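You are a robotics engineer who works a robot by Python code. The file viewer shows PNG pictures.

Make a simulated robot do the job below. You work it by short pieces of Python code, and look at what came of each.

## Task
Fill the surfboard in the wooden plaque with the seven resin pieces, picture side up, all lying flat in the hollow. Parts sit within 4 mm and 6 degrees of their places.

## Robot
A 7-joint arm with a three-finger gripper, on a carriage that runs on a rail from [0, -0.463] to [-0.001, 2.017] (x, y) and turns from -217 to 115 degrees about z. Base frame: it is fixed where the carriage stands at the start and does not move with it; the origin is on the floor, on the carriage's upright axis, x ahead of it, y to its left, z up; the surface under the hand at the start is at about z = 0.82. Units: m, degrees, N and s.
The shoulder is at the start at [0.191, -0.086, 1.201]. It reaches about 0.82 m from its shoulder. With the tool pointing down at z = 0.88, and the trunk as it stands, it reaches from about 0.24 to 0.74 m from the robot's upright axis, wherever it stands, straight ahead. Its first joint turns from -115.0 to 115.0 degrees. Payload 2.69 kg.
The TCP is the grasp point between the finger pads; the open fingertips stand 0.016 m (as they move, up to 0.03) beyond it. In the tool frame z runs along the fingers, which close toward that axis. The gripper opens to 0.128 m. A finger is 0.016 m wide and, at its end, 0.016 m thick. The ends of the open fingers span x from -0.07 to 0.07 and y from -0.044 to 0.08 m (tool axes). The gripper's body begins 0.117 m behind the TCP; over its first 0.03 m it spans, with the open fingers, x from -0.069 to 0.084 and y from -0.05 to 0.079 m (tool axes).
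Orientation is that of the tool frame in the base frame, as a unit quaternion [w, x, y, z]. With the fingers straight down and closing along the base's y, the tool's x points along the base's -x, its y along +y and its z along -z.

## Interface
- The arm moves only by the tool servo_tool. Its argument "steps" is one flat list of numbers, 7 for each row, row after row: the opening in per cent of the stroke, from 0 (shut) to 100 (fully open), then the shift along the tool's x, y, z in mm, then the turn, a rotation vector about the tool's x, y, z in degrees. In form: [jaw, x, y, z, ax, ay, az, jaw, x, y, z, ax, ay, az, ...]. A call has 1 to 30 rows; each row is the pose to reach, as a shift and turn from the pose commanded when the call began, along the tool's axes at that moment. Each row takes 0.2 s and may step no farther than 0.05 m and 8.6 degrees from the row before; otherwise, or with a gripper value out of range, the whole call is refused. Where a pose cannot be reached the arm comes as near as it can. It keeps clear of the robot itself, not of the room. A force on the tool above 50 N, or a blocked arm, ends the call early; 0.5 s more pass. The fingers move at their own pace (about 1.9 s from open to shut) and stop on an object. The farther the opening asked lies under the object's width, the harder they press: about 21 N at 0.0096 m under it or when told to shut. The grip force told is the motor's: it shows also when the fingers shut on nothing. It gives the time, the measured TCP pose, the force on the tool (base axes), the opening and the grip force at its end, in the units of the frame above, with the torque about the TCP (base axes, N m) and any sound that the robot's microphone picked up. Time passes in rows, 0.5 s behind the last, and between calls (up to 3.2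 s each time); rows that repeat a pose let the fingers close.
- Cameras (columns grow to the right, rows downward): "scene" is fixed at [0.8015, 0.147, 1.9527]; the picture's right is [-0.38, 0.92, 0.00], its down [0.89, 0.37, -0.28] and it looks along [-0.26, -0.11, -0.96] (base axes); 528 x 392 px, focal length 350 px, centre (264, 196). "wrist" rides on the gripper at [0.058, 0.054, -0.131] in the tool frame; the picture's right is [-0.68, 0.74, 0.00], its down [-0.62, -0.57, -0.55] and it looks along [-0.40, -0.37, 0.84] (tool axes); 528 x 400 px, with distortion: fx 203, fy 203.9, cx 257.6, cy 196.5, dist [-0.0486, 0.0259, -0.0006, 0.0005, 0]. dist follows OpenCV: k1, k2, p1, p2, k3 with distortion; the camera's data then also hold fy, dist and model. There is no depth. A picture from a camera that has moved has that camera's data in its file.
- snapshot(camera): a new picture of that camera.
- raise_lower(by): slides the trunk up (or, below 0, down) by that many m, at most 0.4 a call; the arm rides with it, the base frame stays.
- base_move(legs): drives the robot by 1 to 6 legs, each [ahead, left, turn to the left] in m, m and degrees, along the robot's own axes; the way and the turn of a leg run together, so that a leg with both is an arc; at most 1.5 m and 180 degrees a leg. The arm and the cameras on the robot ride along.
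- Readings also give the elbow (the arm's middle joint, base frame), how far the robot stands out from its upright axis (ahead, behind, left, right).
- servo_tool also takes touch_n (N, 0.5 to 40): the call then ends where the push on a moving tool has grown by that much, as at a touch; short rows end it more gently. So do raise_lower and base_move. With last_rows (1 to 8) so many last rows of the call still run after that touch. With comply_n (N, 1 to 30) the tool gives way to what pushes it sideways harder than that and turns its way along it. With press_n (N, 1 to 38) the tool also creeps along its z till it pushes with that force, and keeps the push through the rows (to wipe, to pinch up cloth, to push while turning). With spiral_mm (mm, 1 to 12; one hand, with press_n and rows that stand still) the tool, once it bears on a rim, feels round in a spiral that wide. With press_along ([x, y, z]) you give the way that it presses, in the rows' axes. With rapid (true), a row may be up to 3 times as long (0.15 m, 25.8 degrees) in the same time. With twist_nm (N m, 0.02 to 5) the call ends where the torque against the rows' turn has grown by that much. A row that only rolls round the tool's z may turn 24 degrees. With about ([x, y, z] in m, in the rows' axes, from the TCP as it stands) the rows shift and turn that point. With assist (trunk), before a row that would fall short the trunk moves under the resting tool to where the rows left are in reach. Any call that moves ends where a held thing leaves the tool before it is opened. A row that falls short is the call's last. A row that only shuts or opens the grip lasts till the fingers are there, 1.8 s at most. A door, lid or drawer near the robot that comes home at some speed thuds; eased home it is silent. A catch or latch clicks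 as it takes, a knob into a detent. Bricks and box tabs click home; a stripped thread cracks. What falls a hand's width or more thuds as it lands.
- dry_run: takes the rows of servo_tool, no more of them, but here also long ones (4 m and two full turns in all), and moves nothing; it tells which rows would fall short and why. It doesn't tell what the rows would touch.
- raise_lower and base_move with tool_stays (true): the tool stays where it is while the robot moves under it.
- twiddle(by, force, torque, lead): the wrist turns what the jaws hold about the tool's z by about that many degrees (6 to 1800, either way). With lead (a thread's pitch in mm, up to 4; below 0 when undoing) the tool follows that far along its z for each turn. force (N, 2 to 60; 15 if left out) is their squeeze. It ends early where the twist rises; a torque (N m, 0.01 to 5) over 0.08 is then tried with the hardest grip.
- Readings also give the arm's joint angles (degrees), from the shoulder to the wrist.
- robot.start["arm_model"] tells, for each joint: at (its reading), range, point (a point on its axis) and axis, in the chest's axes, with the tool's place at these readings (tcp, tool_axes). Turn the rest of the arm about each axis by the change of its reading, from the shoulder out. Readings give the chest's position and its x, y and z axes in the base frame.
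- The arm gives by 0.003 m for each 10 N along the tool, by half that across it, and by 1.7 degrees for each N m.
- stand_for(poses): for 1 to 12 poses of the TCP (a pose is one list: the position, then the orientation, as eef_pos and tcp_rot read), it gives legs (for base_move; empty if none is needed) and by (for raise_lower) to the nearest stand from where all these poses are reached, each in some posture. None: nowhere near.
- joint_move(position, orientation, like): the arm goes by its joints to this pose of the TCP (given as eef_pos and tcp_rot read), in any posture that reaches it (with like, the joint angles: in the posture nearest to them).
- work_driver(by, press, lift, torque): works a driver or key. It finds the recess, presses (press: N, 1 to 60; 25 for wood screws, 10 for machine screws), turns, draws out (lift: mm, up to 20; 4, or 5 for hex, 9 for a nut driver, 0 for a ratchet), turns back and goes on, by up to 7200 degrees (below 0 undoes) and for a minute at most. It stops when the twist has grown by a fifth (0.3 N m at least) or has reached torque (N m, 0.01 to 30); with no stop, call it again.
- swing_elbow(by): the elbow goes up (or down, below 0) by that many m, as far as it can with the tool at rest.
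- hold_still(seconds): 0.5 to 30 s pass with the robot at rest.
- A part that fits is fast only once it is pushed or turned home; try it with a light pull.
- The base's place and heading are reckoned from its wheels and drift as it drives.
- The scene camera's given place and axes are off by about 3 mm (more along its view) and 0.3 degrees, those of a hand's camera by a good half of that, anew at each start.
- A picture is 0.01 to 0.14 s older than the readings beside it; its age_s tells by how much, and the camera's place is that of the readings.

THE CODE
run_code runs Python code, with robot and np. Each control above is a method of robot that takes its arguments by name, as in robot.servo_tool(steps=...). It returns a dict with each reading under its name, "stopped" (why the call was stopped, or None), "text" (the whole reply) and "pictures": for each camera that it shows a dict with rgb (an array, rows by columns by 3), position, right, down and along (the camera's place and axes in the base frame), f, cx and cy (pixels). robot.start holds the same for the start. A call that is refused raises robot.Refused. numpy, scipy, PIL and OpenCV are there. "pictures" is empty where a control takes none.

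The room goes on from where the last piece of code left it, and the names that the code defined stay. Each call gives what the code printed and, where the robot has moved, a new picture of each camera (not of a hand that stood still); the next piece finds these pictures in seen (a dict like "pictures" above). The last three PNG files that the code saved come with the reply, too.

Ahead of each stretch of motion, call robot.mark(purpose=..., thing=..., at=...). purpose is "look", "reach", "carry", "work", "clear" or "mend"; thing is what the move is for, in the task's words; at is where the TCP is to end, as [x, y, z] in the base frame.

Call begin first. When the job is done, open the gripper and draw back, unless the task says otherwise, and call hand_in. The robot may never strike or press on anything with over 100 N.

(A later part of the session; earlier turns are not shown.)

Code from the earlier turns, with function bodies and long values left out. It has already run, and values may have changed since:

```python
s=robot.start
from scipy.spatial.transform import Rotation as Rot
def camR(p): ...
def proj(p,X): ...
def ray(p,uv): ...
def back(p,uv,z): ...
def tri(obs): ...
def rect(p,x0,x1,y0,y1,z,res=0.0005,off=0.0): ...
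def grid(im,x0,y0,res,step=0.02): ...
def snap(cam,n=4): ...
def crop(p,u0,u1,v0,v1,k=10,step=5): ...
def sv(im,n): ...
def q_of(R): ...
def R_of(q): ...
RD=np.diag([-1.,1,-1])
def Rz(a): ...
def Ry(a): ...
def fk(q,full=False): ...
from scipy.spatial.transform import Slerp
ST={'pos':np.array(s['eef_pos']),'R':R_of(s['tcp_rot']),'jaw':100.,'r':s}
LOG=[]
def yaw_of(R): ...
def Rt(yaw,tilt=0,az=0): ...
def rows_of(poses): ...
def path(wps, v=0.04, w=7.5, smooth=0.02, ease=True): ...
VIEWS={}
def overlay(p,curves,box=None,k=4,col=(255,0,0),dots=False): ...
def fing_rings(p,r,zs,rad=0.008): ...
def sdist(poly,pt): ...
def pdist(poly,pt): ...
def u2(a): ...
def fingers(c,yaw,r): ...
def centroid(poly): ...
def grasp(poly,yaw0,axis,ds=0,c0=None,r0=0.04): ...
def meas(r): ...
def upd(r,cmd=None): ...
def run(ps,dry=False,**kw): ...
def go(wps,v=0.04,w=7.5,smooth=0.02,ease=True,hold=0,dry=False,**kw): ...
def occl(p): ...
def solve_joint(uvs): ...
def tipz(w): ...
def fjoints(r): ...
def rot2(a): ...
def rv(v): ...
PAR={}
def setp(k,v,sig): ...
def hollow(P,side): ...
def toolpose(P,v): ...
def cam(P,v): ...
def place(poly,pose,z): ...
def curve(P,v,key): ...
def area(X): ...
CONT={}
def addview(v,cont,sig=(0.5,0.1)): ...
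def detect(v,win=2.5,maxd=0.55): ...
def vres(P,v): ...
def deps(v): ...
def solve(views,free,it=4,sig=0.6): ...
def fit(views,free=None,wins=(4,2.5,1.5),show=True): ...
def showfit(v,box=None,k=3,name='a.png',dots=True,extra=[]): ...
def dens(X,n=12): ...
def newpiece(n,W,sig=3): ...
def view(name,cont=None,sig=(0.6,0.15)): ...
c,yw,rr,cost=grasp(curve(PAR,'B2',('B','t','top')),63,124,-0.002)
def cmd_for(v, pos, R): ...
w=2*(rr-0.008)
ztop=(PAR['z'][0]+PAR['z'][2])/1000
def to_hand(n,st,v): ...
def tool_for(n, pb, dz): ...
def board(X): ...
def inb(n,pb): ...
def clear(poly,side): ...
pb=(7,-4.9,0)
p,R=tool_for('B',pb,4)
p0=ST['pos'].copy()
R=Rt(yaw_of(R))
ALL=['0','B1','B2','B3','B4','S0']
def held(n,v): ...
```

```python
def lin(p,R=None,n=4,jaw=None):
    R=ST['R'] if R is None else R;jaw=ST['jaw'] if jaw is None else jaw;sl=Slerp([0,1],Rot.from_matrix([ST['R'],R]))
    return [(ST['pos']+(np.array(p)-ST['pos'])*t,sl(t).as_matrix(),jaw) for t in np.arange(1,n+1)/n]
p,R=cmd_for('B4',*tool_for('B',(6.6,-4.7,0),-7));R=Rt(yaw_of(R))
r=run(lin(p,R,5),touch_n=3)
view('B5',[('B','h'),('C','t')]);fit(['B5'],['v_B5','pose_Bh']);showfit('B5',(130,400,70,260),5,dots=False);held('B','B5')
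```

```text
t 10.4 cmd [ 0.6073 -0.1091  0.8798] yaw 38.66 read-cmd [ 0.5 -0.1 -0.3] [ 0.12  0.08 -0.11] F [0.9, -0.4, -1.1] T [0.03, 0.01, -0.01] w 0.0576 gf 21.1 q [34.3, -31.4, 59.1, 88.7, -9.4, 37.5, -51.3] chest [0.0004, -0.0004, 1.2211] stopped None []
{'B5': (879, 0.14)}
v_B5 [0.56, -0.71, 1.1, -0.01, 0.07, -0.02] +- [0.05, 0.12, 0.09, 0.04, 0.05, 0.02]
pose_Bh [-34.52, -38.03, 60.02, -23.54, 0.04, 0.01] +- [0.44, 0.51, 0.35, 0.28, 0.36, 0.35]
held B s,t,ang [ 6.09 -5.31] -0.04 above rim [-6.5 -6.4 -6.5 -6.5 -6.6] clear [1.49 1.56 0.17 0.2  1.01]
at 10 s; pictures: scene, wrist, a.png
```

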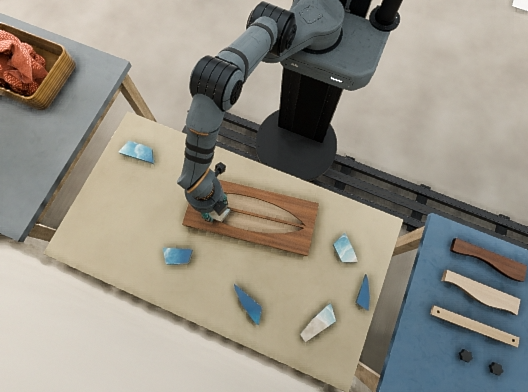

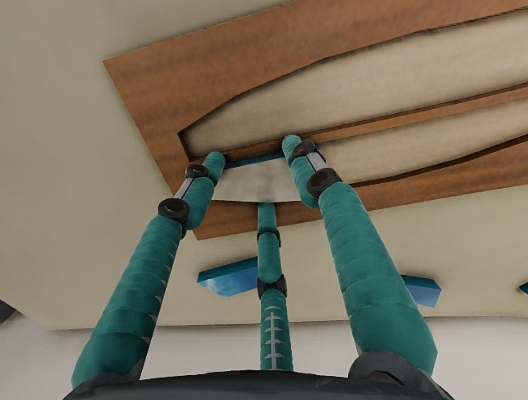

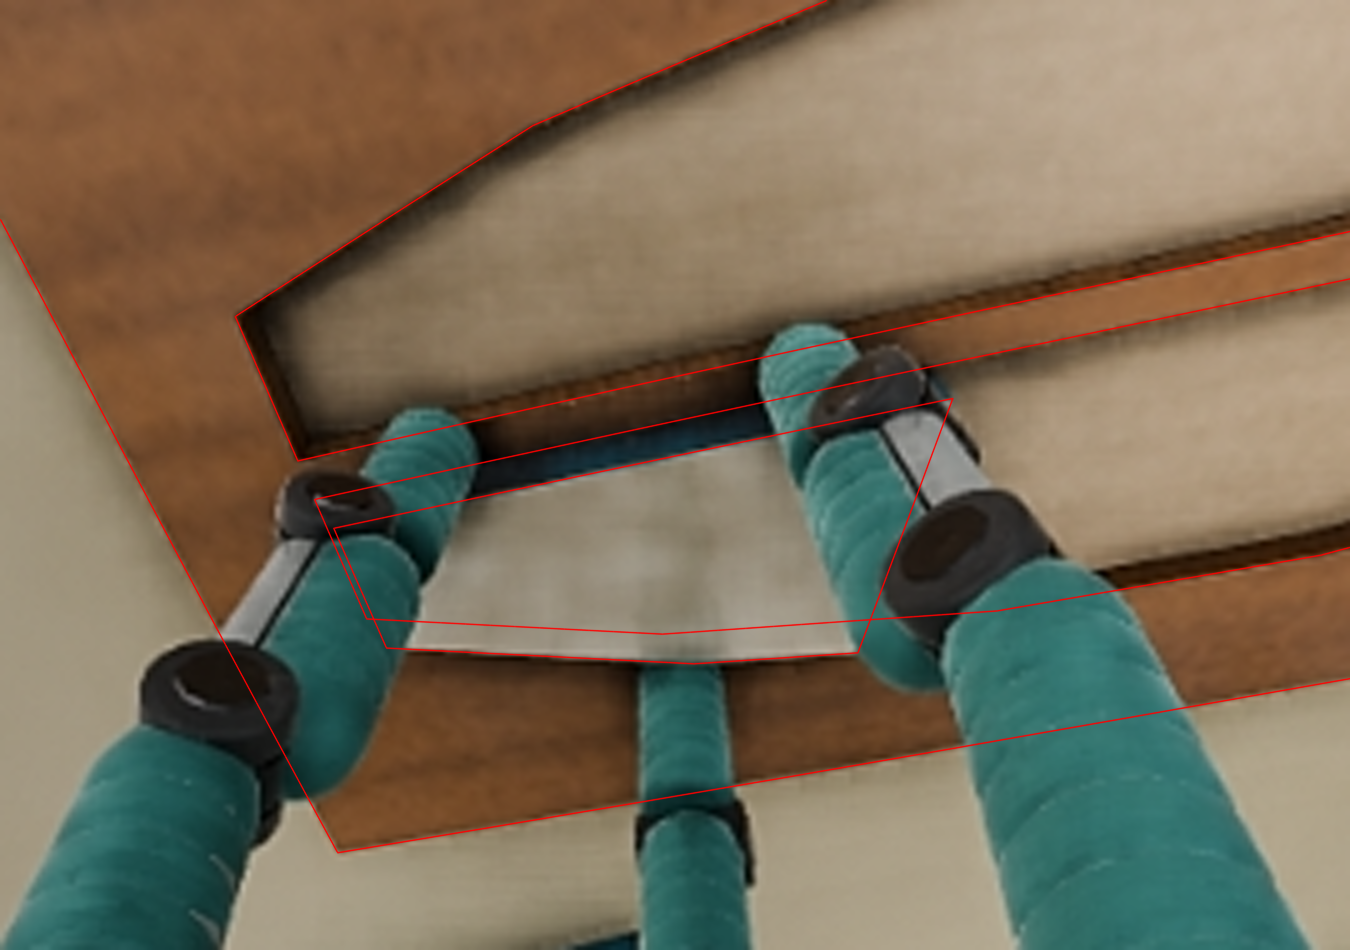

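```python
p,R=cmd_for('B5',*tool_for('B',(0.2,-4.2,0),-8.3));R=Rt(yaw_of(R))
r=run(lin(p,R,4),touch_n=3.5)
view('B6',[('B','h'),('C','t')]);fit(['B6'],['v_B6','pose_Bh']);held('B','B6')
S3=snap('scene',6);VIEWS['S3']=S3
sv(crop(S3,290,390,225,350,10),'a.png');sv(np.hstack([crop(S3,110,165,125,180,14),crop(S3,222,277,277,332,14)]),'b.png')
```

```text
t 11.7 cmd [ 0.6076 -0.1125  0.8795] yaw 38.57 read-cmd [0. 0. 0.] [0. 0. 0.] F [-0.2, -0.1, -0.1] T [-0.05, 0.01, -0.02] w 0.0576 gf 20.4 q [34.5, -31.2, 59.2, 88.6, -9.5, 37.4, -51.6] chest [0.0003, -0.0004, 1.2211] stopped stopped in row 4: the force on the tool changed by as much as was asked; the commanded pose now lies on the row's line, as far along as the tool got ["stopped in row 4: the force on the tool changed by as much as was asked; the commanded pose now lies on the row's line, as far along as the tool got"]
{'B6': (865, 0.15)}
v_B6 [0.04, -0.47, 0.38, -0.07, 0.08, -0.01] +- [0.04, 0.12, 0.09, 0.04, 0.05, 0.02]
pose_Bh [-34.63, -38.08, 60.01, -23.51, 0.05, 0.04] +- [0.44, 0.52, 0.35, 0.28, 0.36, 0.35]
held B s,t,ang [ 3.01 -4.34] -0.08 above rim [-7.4 -7.3 -7.4 -7.4 -7.4] clear [0.52 0.66 0.63 0.68 1.07]
at 12 s; pictures: scene, wrist, a.png, b.png
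```

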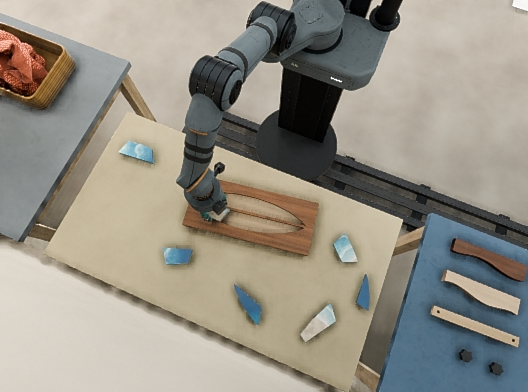

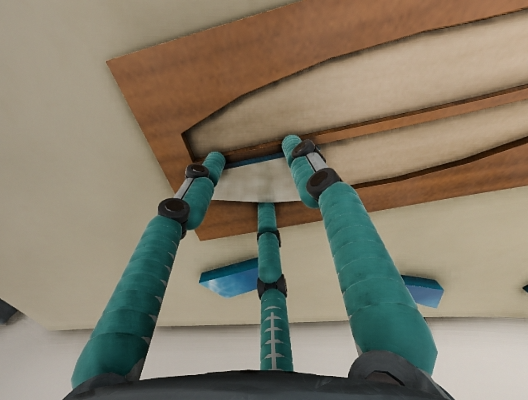

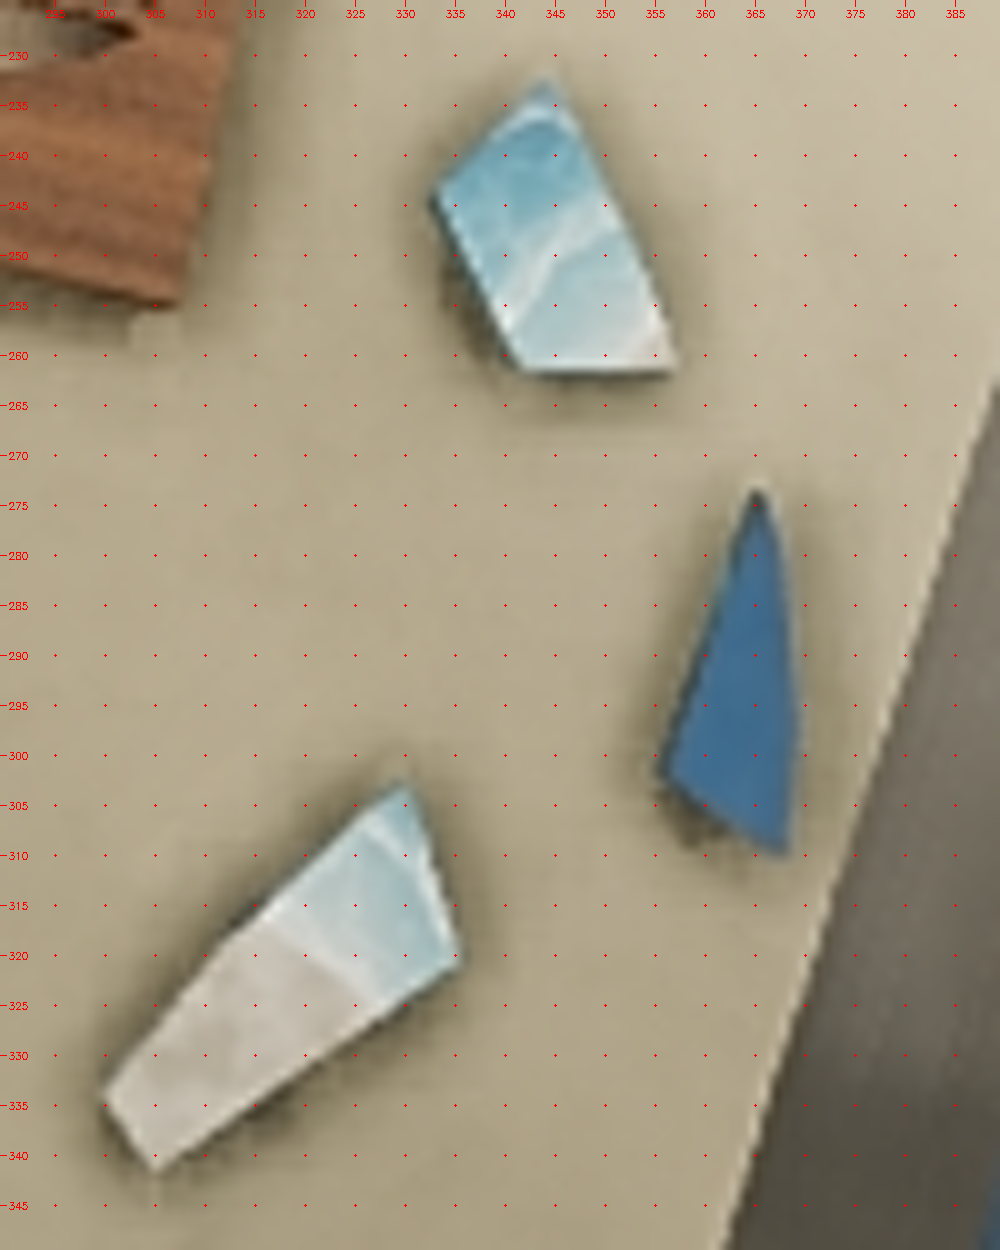

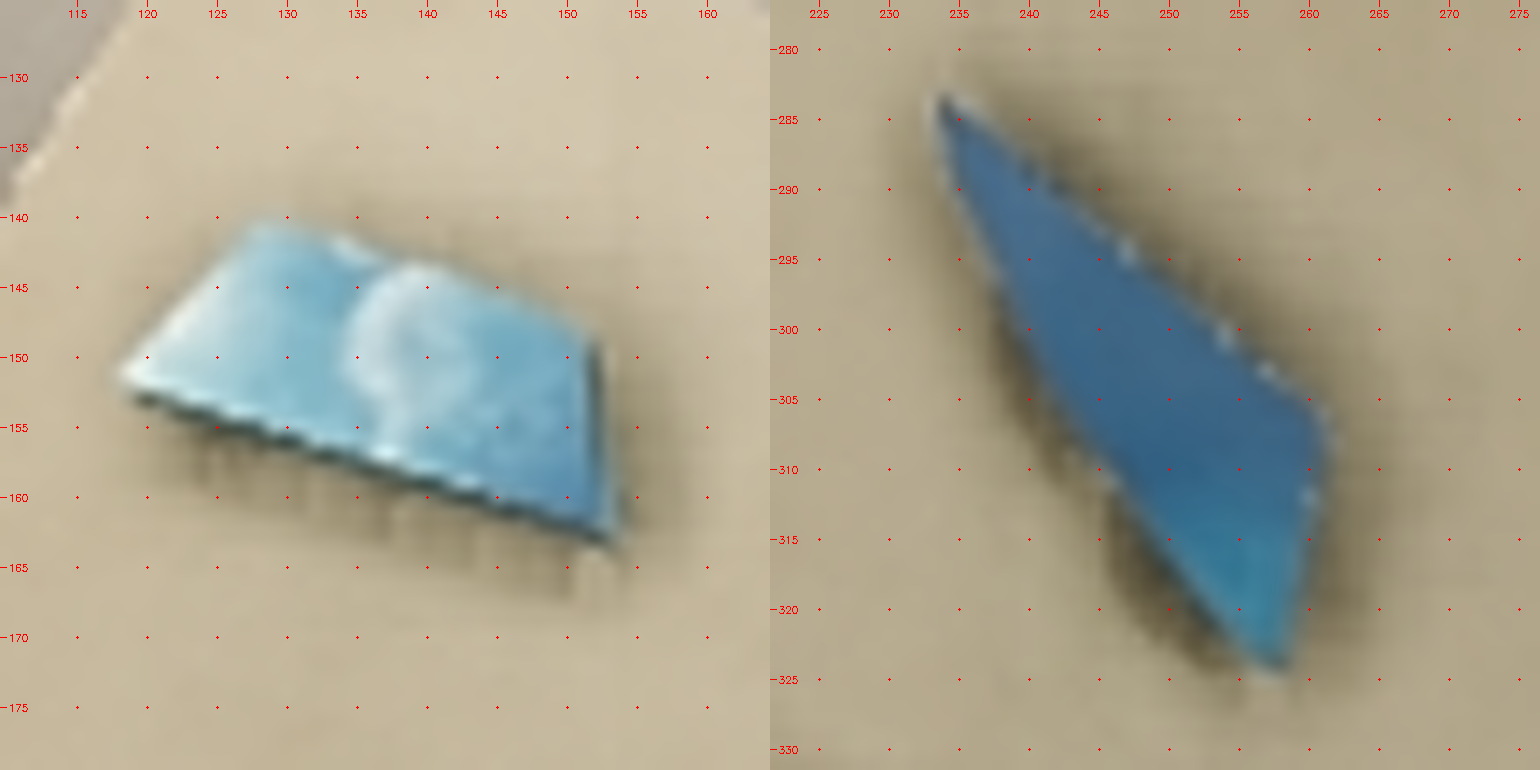

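```python
p,R=cmd_for('B6',*tool_for('B',(0.7,-4.3,0),-7.6));R=ST['R']
ps=lin(p,R,2);r=run(ps+[ps[-1]]*2)
view('B7',[('B','h'),('C','t')]);fit(['B7'],['v_B7','pose_Bh']);held('B','B7')
```

```text
t 12.5 cmd [ 0.6077 -0.1147  0.8792] yaw 38.57 read-cmd [-0.9  1.   0.1] [-0.11 -0.14  0.08] F [0.1, 1.9, 2.6] T [-0.05, -0.05, 0.04] w 0.0576 gf 20.8 q [34.6, -31.2, 59.2, 88.6, -9.5, 37.3, -51.7] chest [-0.0, 0.0, 1.2212] stopped None ['mean force: [-0.38, 2.08, 2.21]']
{'B7': (861, 0.14)}
v_B7 [0.34, -0.18, 0.41, -0.06, 0.03, 0.03] +- [0.05, 0.12, 0.09, 0.04, 0.05, 0.02]
pose_Bh [-34.62, -38.09, 60.02, -23.5, 0.06, 0.05] +- [0.44, 0.51, 0.35, 0.28, 0.36, 0.35]
held B s,t,ang [ 1.48 -4.23] 0.01 above rim [-7.5 -7.5 -7.6 -7.5 -7.5] clear [0.4  0.38 0.67 0.68 0.76]
at 13 s; pictures: scene, wrist
```

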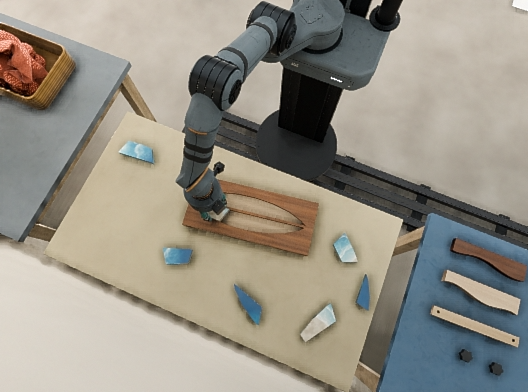

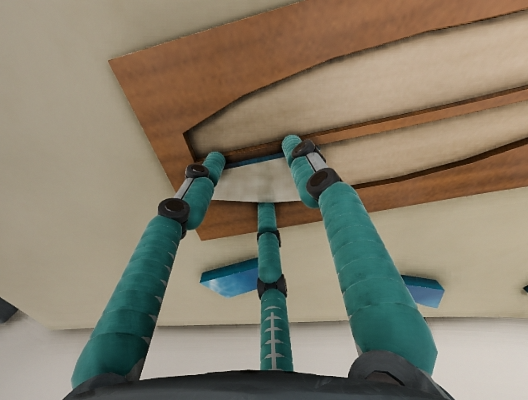

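```python
setp('z',[PAR['z'][0],PAR['z'][1],PAR['z'][2],PAR['z'][3]],[3,2,2,2])
qS=cam(PAR,'S3');zt=(PAR['z'][0]+PAR['z'][2])/1000
newpiece('F',back(qS,[(356.3,301.5),(365.3,272.5),(367.8,281),(369.3,294),(368.5,310.5)],zt))
newpiece('G',back(qS,[(341.6,261.7),(332.8,243.8),(344.3,231.8),(353.5,251),(357.6,261.6)],zt))
newpiece('E',back(qS,[(305,342),(335.8,320.8),(330.2,301.7),(326.5,305),(312,319),(299.4,334.3)],zt))
newpiece('A',back(qS,[(117.3,151.7),(152,162.5),(151.3,148.7),(141,143.8),(127.7,140)],zt))
newpiece('D',back(qS,[(261.5,306.5),(233,282.5),(235.7,291.5),(242,304),(251.5,317.5),(258.2,325.5)],zt))
for n in 'FGEAD': print(n,PAR['pose_'+n+'t'].round(1),PAR['sh_'+n].round(1).tolist())
setp('pose_Bp',[1.5,-4.3,0,1.5],[1,1,1,.5])
robot.mark(purpose='clear',thing='short sand-coloured tail resin piece',at=[0.608,-0.114,0.92])
p0=ST['pos'].copy();R0=ST['R']
r=run([(p0,R0,52),(p0+[0,0,0.006],R0,53),(p0+[0,0,0.025],R0,54)])
view('B8',[('B','p'),('C','t')]);fit(['B8'],['v_B8','pose_Bp'])
robot.mark(purpose='reach',thing='small blue nose resin piece',at=[0.667,0.417,0.861])
r=go([(p0+[0.005,0.02,0.06],Rt(34),54),([0.655,0.165,0.955],Rt(-1),54)])
view('F0',[('B','p'),('C','t'),('D','t')]);fit(['F0'],['v_F0']);showfit('F0',None,3)
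```

```text
F [ 702.1  414.7 -179. ] [0.0, 0.0, 93.5, -0.0, 71.6, -14.8, 35.9, -30.5, -11.3, -42.3]
G [ 605.7  333.7 -133.7] [0.0, 0.0, 61.7, 0.0, 81.6, -51.6, 14.8, -50.1, -19.9, -46.4]
E [870.2 310.8 144.7] [0.0, 0.0, 111.8, -0.0, 129.2, 54.1, 114.1, 52.2, 53.9, 42.3, -2.3, 26.6]
A [ 549.8 -503.3   94.8] [0.0, 0.0, 129.4, 0.0, 107.0, 46.5, 65.8, 52.5, 16.0, 51.5]
D [ 827.4  152.9 -106. ] [0.0, 0.0, 113.5, 0.0, 89.6, 15.4, 51.0, 31.6, 3.7, 43.6, -26.4, 48.6]
t 14.2 cmd [ 0.6077 -0.1147  0.9042] yaw 38.57 read-cmd [-0.6  0.1 -1.2] [-0.1  -0.15  0.09] F [-0.1, -0.6, 0.4] T [0.0, -0.01, 0.01] w 0.0693 gf 0.0 q [34.6, -31.1, 55.5, 89.8, -10.3, 40.2, -52.6] chest [0.0002, -0.0004, 1.2211] stopped None []
{'B8': (827, 0.14)}
v_B8 [0.01, -0.67, -0.14, -0.1, 0.02, 0.02] +- [0.07, 0.14, 0.11, 0.05, 0.05, 0.02]
pose_Bp [1.34, -4.39, 0.04, 1.52] +- [0.39, 0.3, 0.26, 0.42]
t 16.5 cmd [0.655 0.165 0.955] yaw -1.00 read-cmd [-0.6  0.3 -1.7] [-0.24  0.24 -0.04] F [0.1, 0.3, -0.2] T [-0.01, -0.01, 0.02] w 0.0693 gf 0.1 q [3.3, -25.2, 58.3, 67.7, -17.4, 63.6, 5.8] chest [0.0006, -0.0003, 1.2211] stopped None []
{'F0': (485, 0.15)}
v_F0 [0.47, 0.64, -0.32, -0.26, 0.3, 0.05] +- [0.15, 0.21, 0.2, 0.04, 0.05, 0.03]
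at 16 s; pictures: scene, wrist, a.png
```

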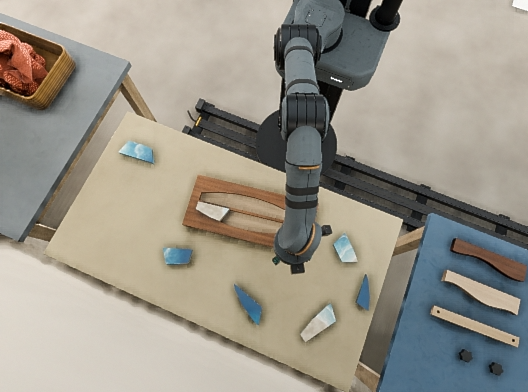

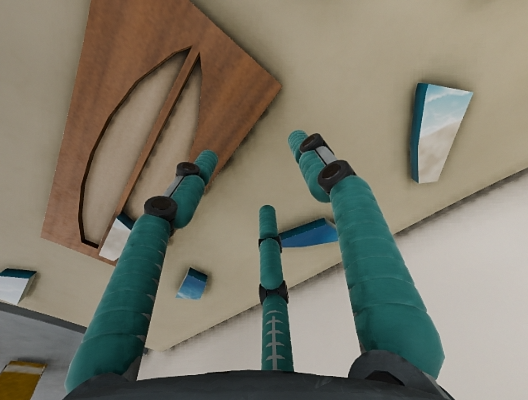

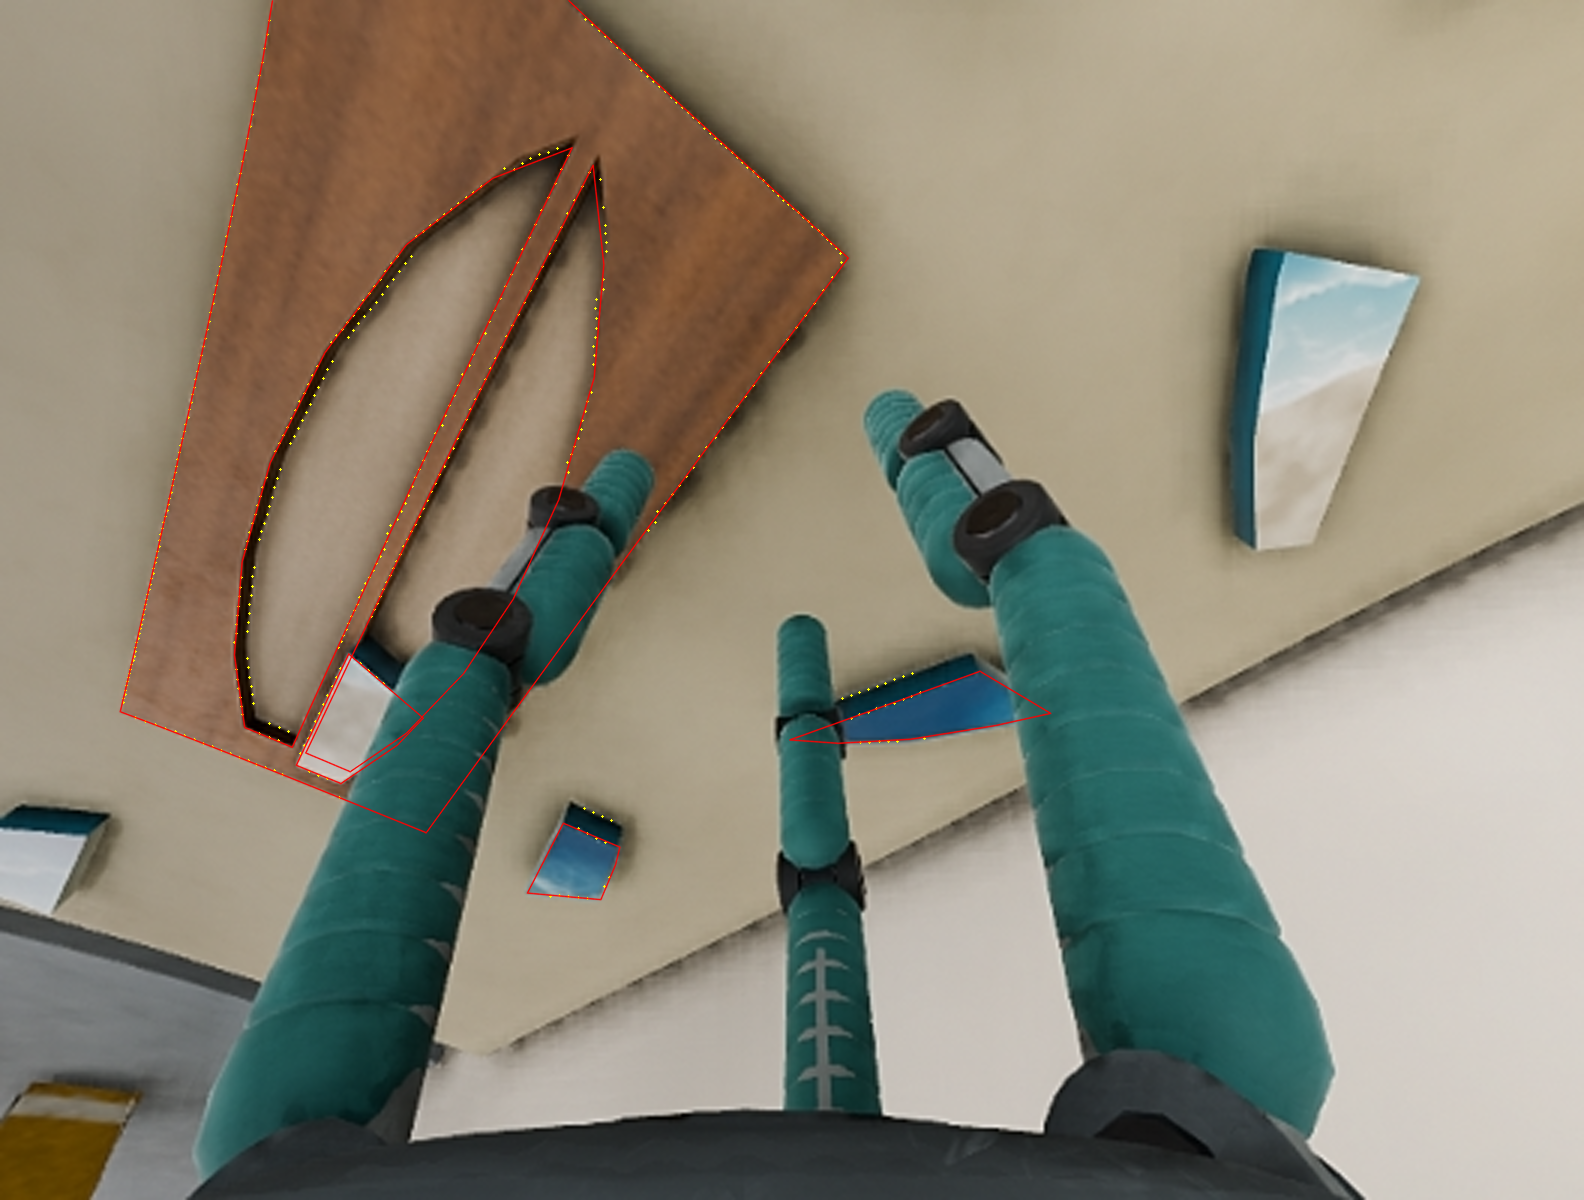

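```python
def bmove(dy):
    r0=ST['r'];r=robot.base_move(legs=[[0,float(dy),0]]);d=np.array(r['chest position'])-r0['chest position'];d[2]=0;d[0]=0
    upd(r,(ST['pos']+d,ST['R'],ST['jaw']));print(r['robot x, y, heading'],r['chest axes']);return r
bmove(0.25)
view('F1',[('F','t'),('G','t'),('E','t'),('D','t'),('B','p')],(2,0.3))
showfit('F1',None,3)
sv(crop(VIEWS['F0'],90,230,35,150,10),'b.png')
```

```text
t 18.8 cmd [0.655  0.4145 0.955 ] yaw -1.00 read-cmd [-1.1  1.6 -1.2] [-0.12 -0.02  0.19] F [-0.6, 0.2, 0.4] T [-0.02, -0.01, -0.01] w 0.0693 gf 0.1 q [3.4, -25.3, 58.2, 67.8, -17.3, 63.4, 5.7] chest [-0.0001, 0.2492, 1.2209] stopped None []
[-0.0009, 0.2487, 0.1] [[1.0, 0.0014, 0.0], [-0.0014, 1.0, 0.0003], [0.0, -0.0003, 1.0]]
at 19 s; pictures: scene, wrist, a.png, b.png
```

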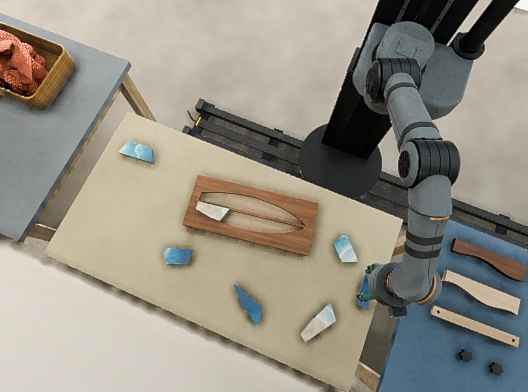

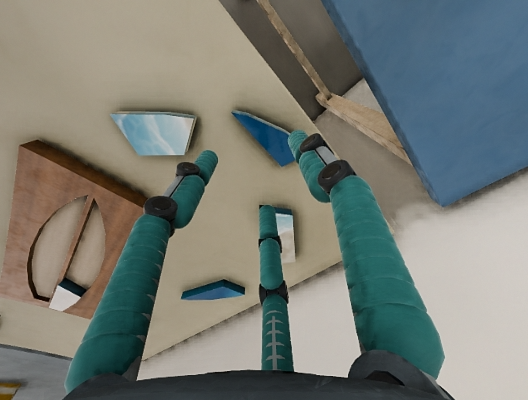

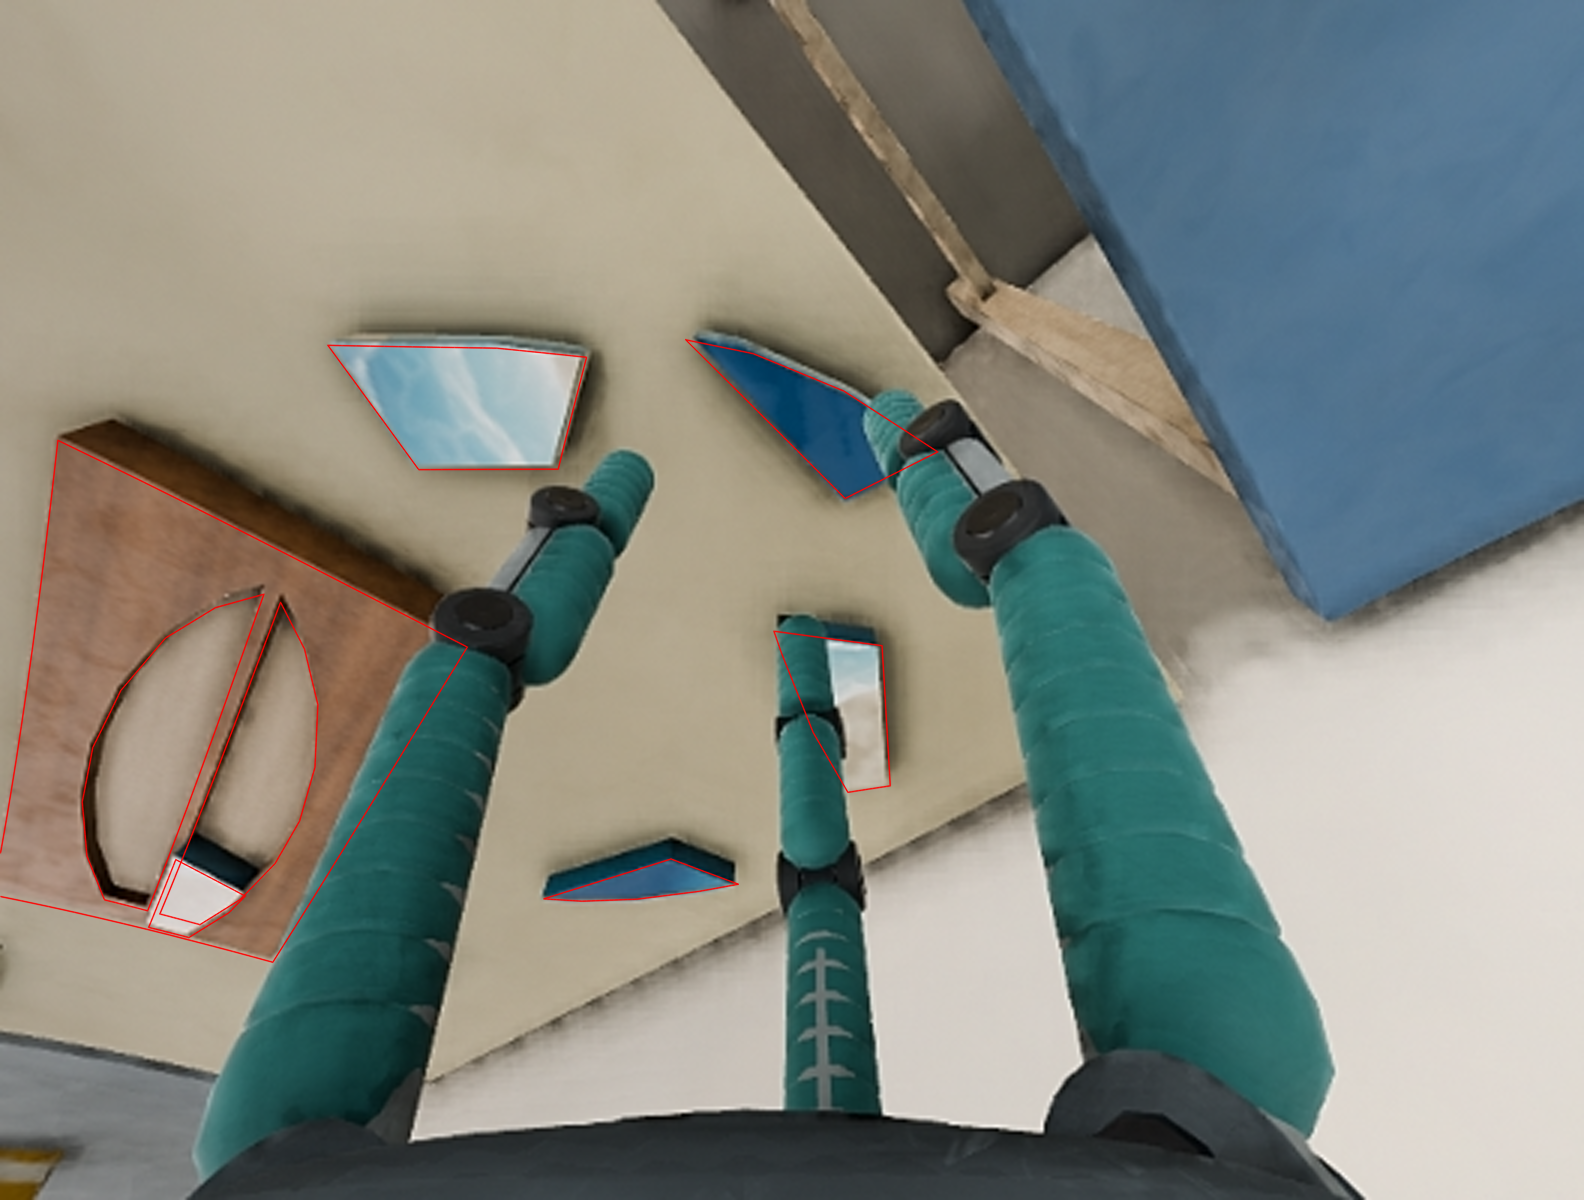

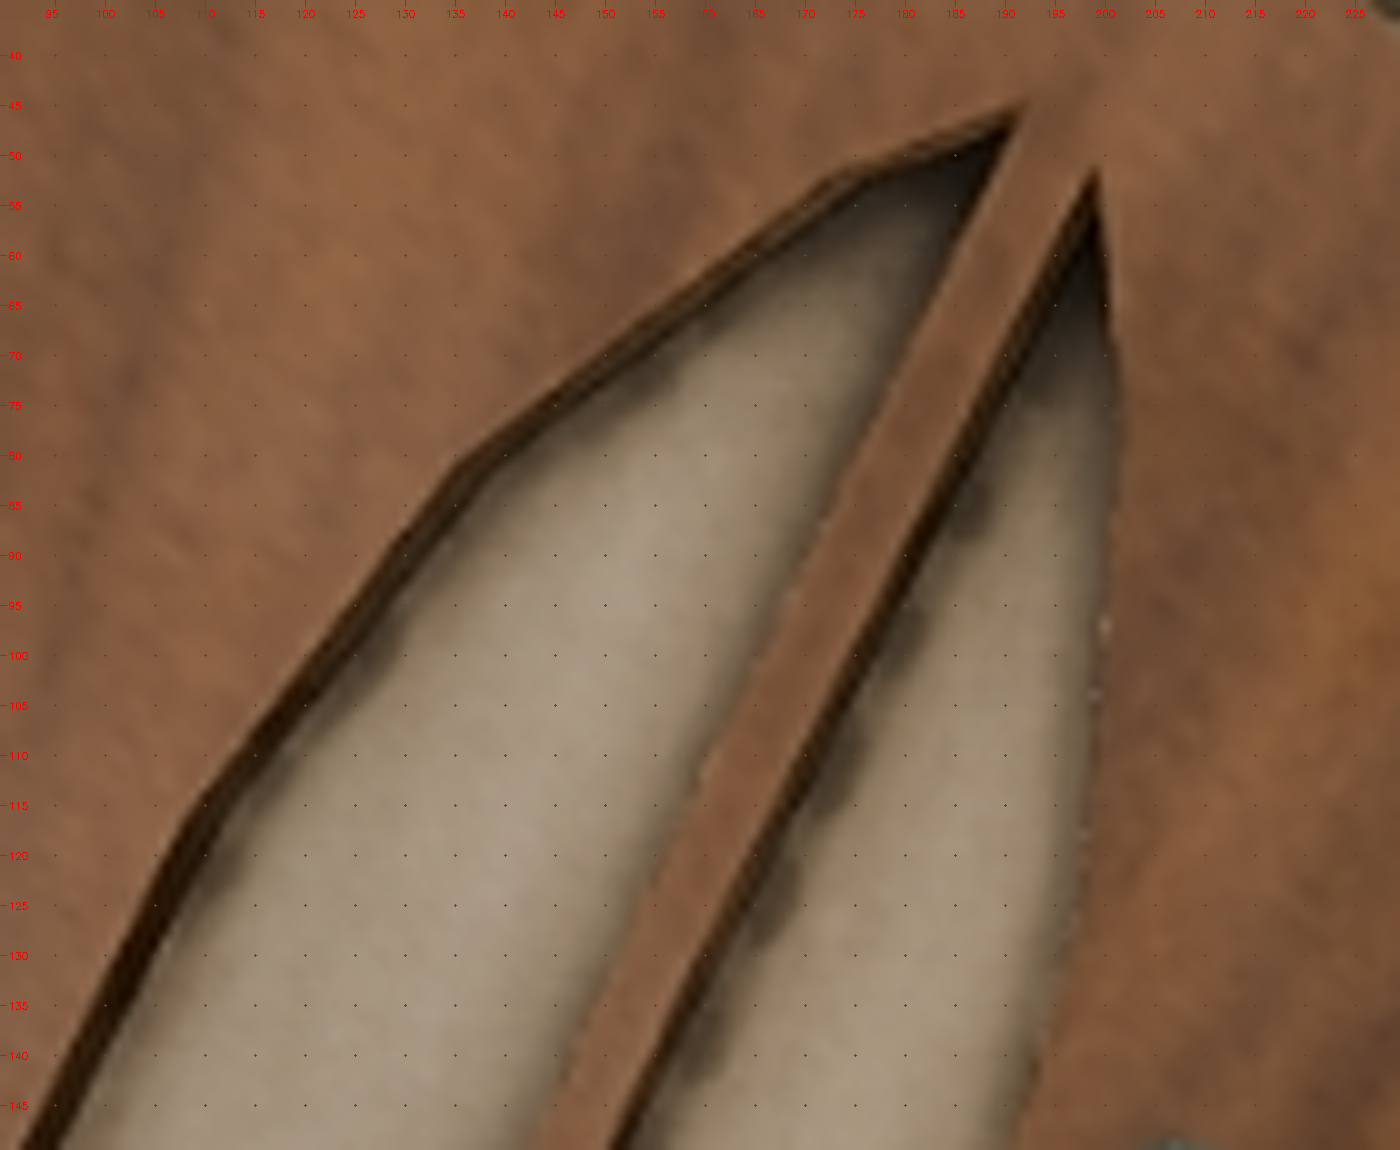

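```python
q=cam(PAR,'F0');zp=(PAR['z'][0]+PAR['z'][1])/1000
b=board(back(q,[(109,114.5),(135,80.2),(172.7,52),(192.6,43.8),(199.1,50.3),(201.6,76.5),(196.8,128)],zp));print(b.round(1))
H=PAR['hol'].reshape(-1,2).copy();H[5]=b[1];H[6]=b[2];H[7]=b[3];setp('hol',H,3)
CONT['F0']=[('B','p'),('C','t'),('D','t'),('E','t')]
CONT['S0']=[(n,'t') for n in 'BCDEFG']
ALL=['0','B1','B2','B3','B4','B8','F0','F1','S0']
fit(['F1'],['v_F1'],show=False)
fit(ALL,wins=(2.5,1.5,1.5),show=('he','hol','pose','rect','sh','z','v_F'))
showfit('F1',(100,320,90,180),7,'a.png');sv(crop(VIEWS['F1'],220,320,95,180,12),'b.png');showfit('F0',(90,230,35,150),8,'c.png')
```

```text
[[244.   49.6]
 [295.9  37.5]
 [342.2  16.3]
 [359.8   3.8]
 [359.1  -3.6]
 [341.1 -16.6]
 [291.9 -38. ]]
{'0': (536, 0.15), 'B1': (455, 0.14), 'B2': (506, 0.13), 'B3': (502, 0.14), 'B4': (881, 0.14), 'B8': (832, 0.14), 'F0': (589, 0.1), 'F1': (389, 0.1), 'S0': (320, 0.14)}
he [-0.22, 0.59, -0.17, 0.19, 0.1, 0.01] +- [0.62, 0.66, 0.82, 0.07, 0.06, 0.1]
hol [0.0, 29.83, 55.05, 45.95, 119.7, 55.01, 179.92, 56.08, 239.59, 50.11, 294.9, 37.35, 341.69, 16.65, 358.51, 3.83] +- [3.0, 0.13, 0.95, 0.22, 1.12, 0.14, 1.32, 0.12, 1.25, 0.25, 1.4, 0.42, 1.86, 0.9, 0.96, 3.0]
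pose_Bh [-34.59, -37.94, 60.14, -23.55, 0.07, 0.05] +- [0.54, 0.64, 0.38, 0.29, 0.38, 0.35]
pose_Bp [1.46, -4.2, 0.07, 1.9] +- [0.64, 0.27, 0.26, 0.32]
pose_Bt [648.08, -345.3, 123.98] +- [0.69, 0.77, 0.19]
pose_Bt2 [648.02, -345.13, 124.4] +- [0.83, 1.07, 0.37]
pose_Ct [782.92, -210.25, 108.88] +- [0.69, 0.88, 0.4]
pose_Dt [827.85, 151.89, -106.47] +- [1.15, 1.46, 0.78]
pose_Et [869.0, 309.91, 144.74] +- [1.2, 0.96, 0.26]
pose_Ft [703.42, 413.76, -180.91] +- [1.27, 0.94, 0.37]
pose_Gt [603.51, 332.8, -133.33] +- [0.98, 1.05, 0.8]
pose_P [600.1, -167.83, 98.7] +- [0.51, 0.63, 0.09]
rect [-29.65, 385.12, 87.63, 3.8] +- [0.12, 0.55, 0.13, 0.02]
sh_B [-0.0, 0.0, 104.93, 0.0, 84.48, -45.36, 54.61, -41.15, 0.01, -25.23] +- [0.0, 0.0, 0.95, 0.0, 0.7, 0.32, 1.96, 0.52, 1.0, 0.3]
sh_C [-0.0, 0.0, 95.16, 0.0, 87.13, -41.64, 67.59, -46.02, 19.19, -50.79] +- [0.0, 0.0, 2.0, 0.0, 1.96, 1.65, 2.95, 0.75, 1.32, 0.73]
sh_D [-0.0, -0.0, 113.95, -0.0, 89.71, 15.22, 51.14, 32.15, 3.74, 43.96, -26.36, 48.89] +- [0.0, 0.0, 2.69, 0.0, 2.79, 1.83, 2.77, 1.38, 2.93, 1.64, 2.36, 2.15]
sh_E [0.0, 0.0, 111.19, 0.0, 127.81, 51.34, 114.43, 49.71, 54.07, 41.24, -0.6, 25.37] +- [0.0, 0.0, 1.02, 0.0, 1.09, 1.04, 2.97, 0.62, 2.48, 0.59, 1.82, 0.66]
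sh_F [-0.0, 0.0, 94.35, -0.0, 72.75, -14.06, 35.3, -30.67, -11.16, -43.16] +- [0.0, 0.0, 1.38, 0.0, 2.49, 1.28, 2.67, 1.23, 2.59, 1.9]
sh_G [0.0, -0.0, 60.7, 0.0, 79.11, -51.37, 14.36, -49.74, -20.11, -45.31] +- [0.0, 0.0, 0.81, 0.0, 0.93, 0.78, 2.73, 0.45, 1.01, 0.84]
v_F0 [0.04, 0.33, -0.04, -0.14, 0.17, 0.03] +- [0.46, 0.47, 0.31, 0.08, 0.08, 0.06]
v_F1 [1.03, -0.05, 0.23, -0.08, 0.16, 0.12] +- [0.84, 0.76, 0.65, 0.12, 0.09, 0.09]
z [819.89, 26.22, 17.48, 9.15] +- [0.85, 0.22, 0.18, 0.13]
at 19 s; pictures: a.png, b.png, c.png
```

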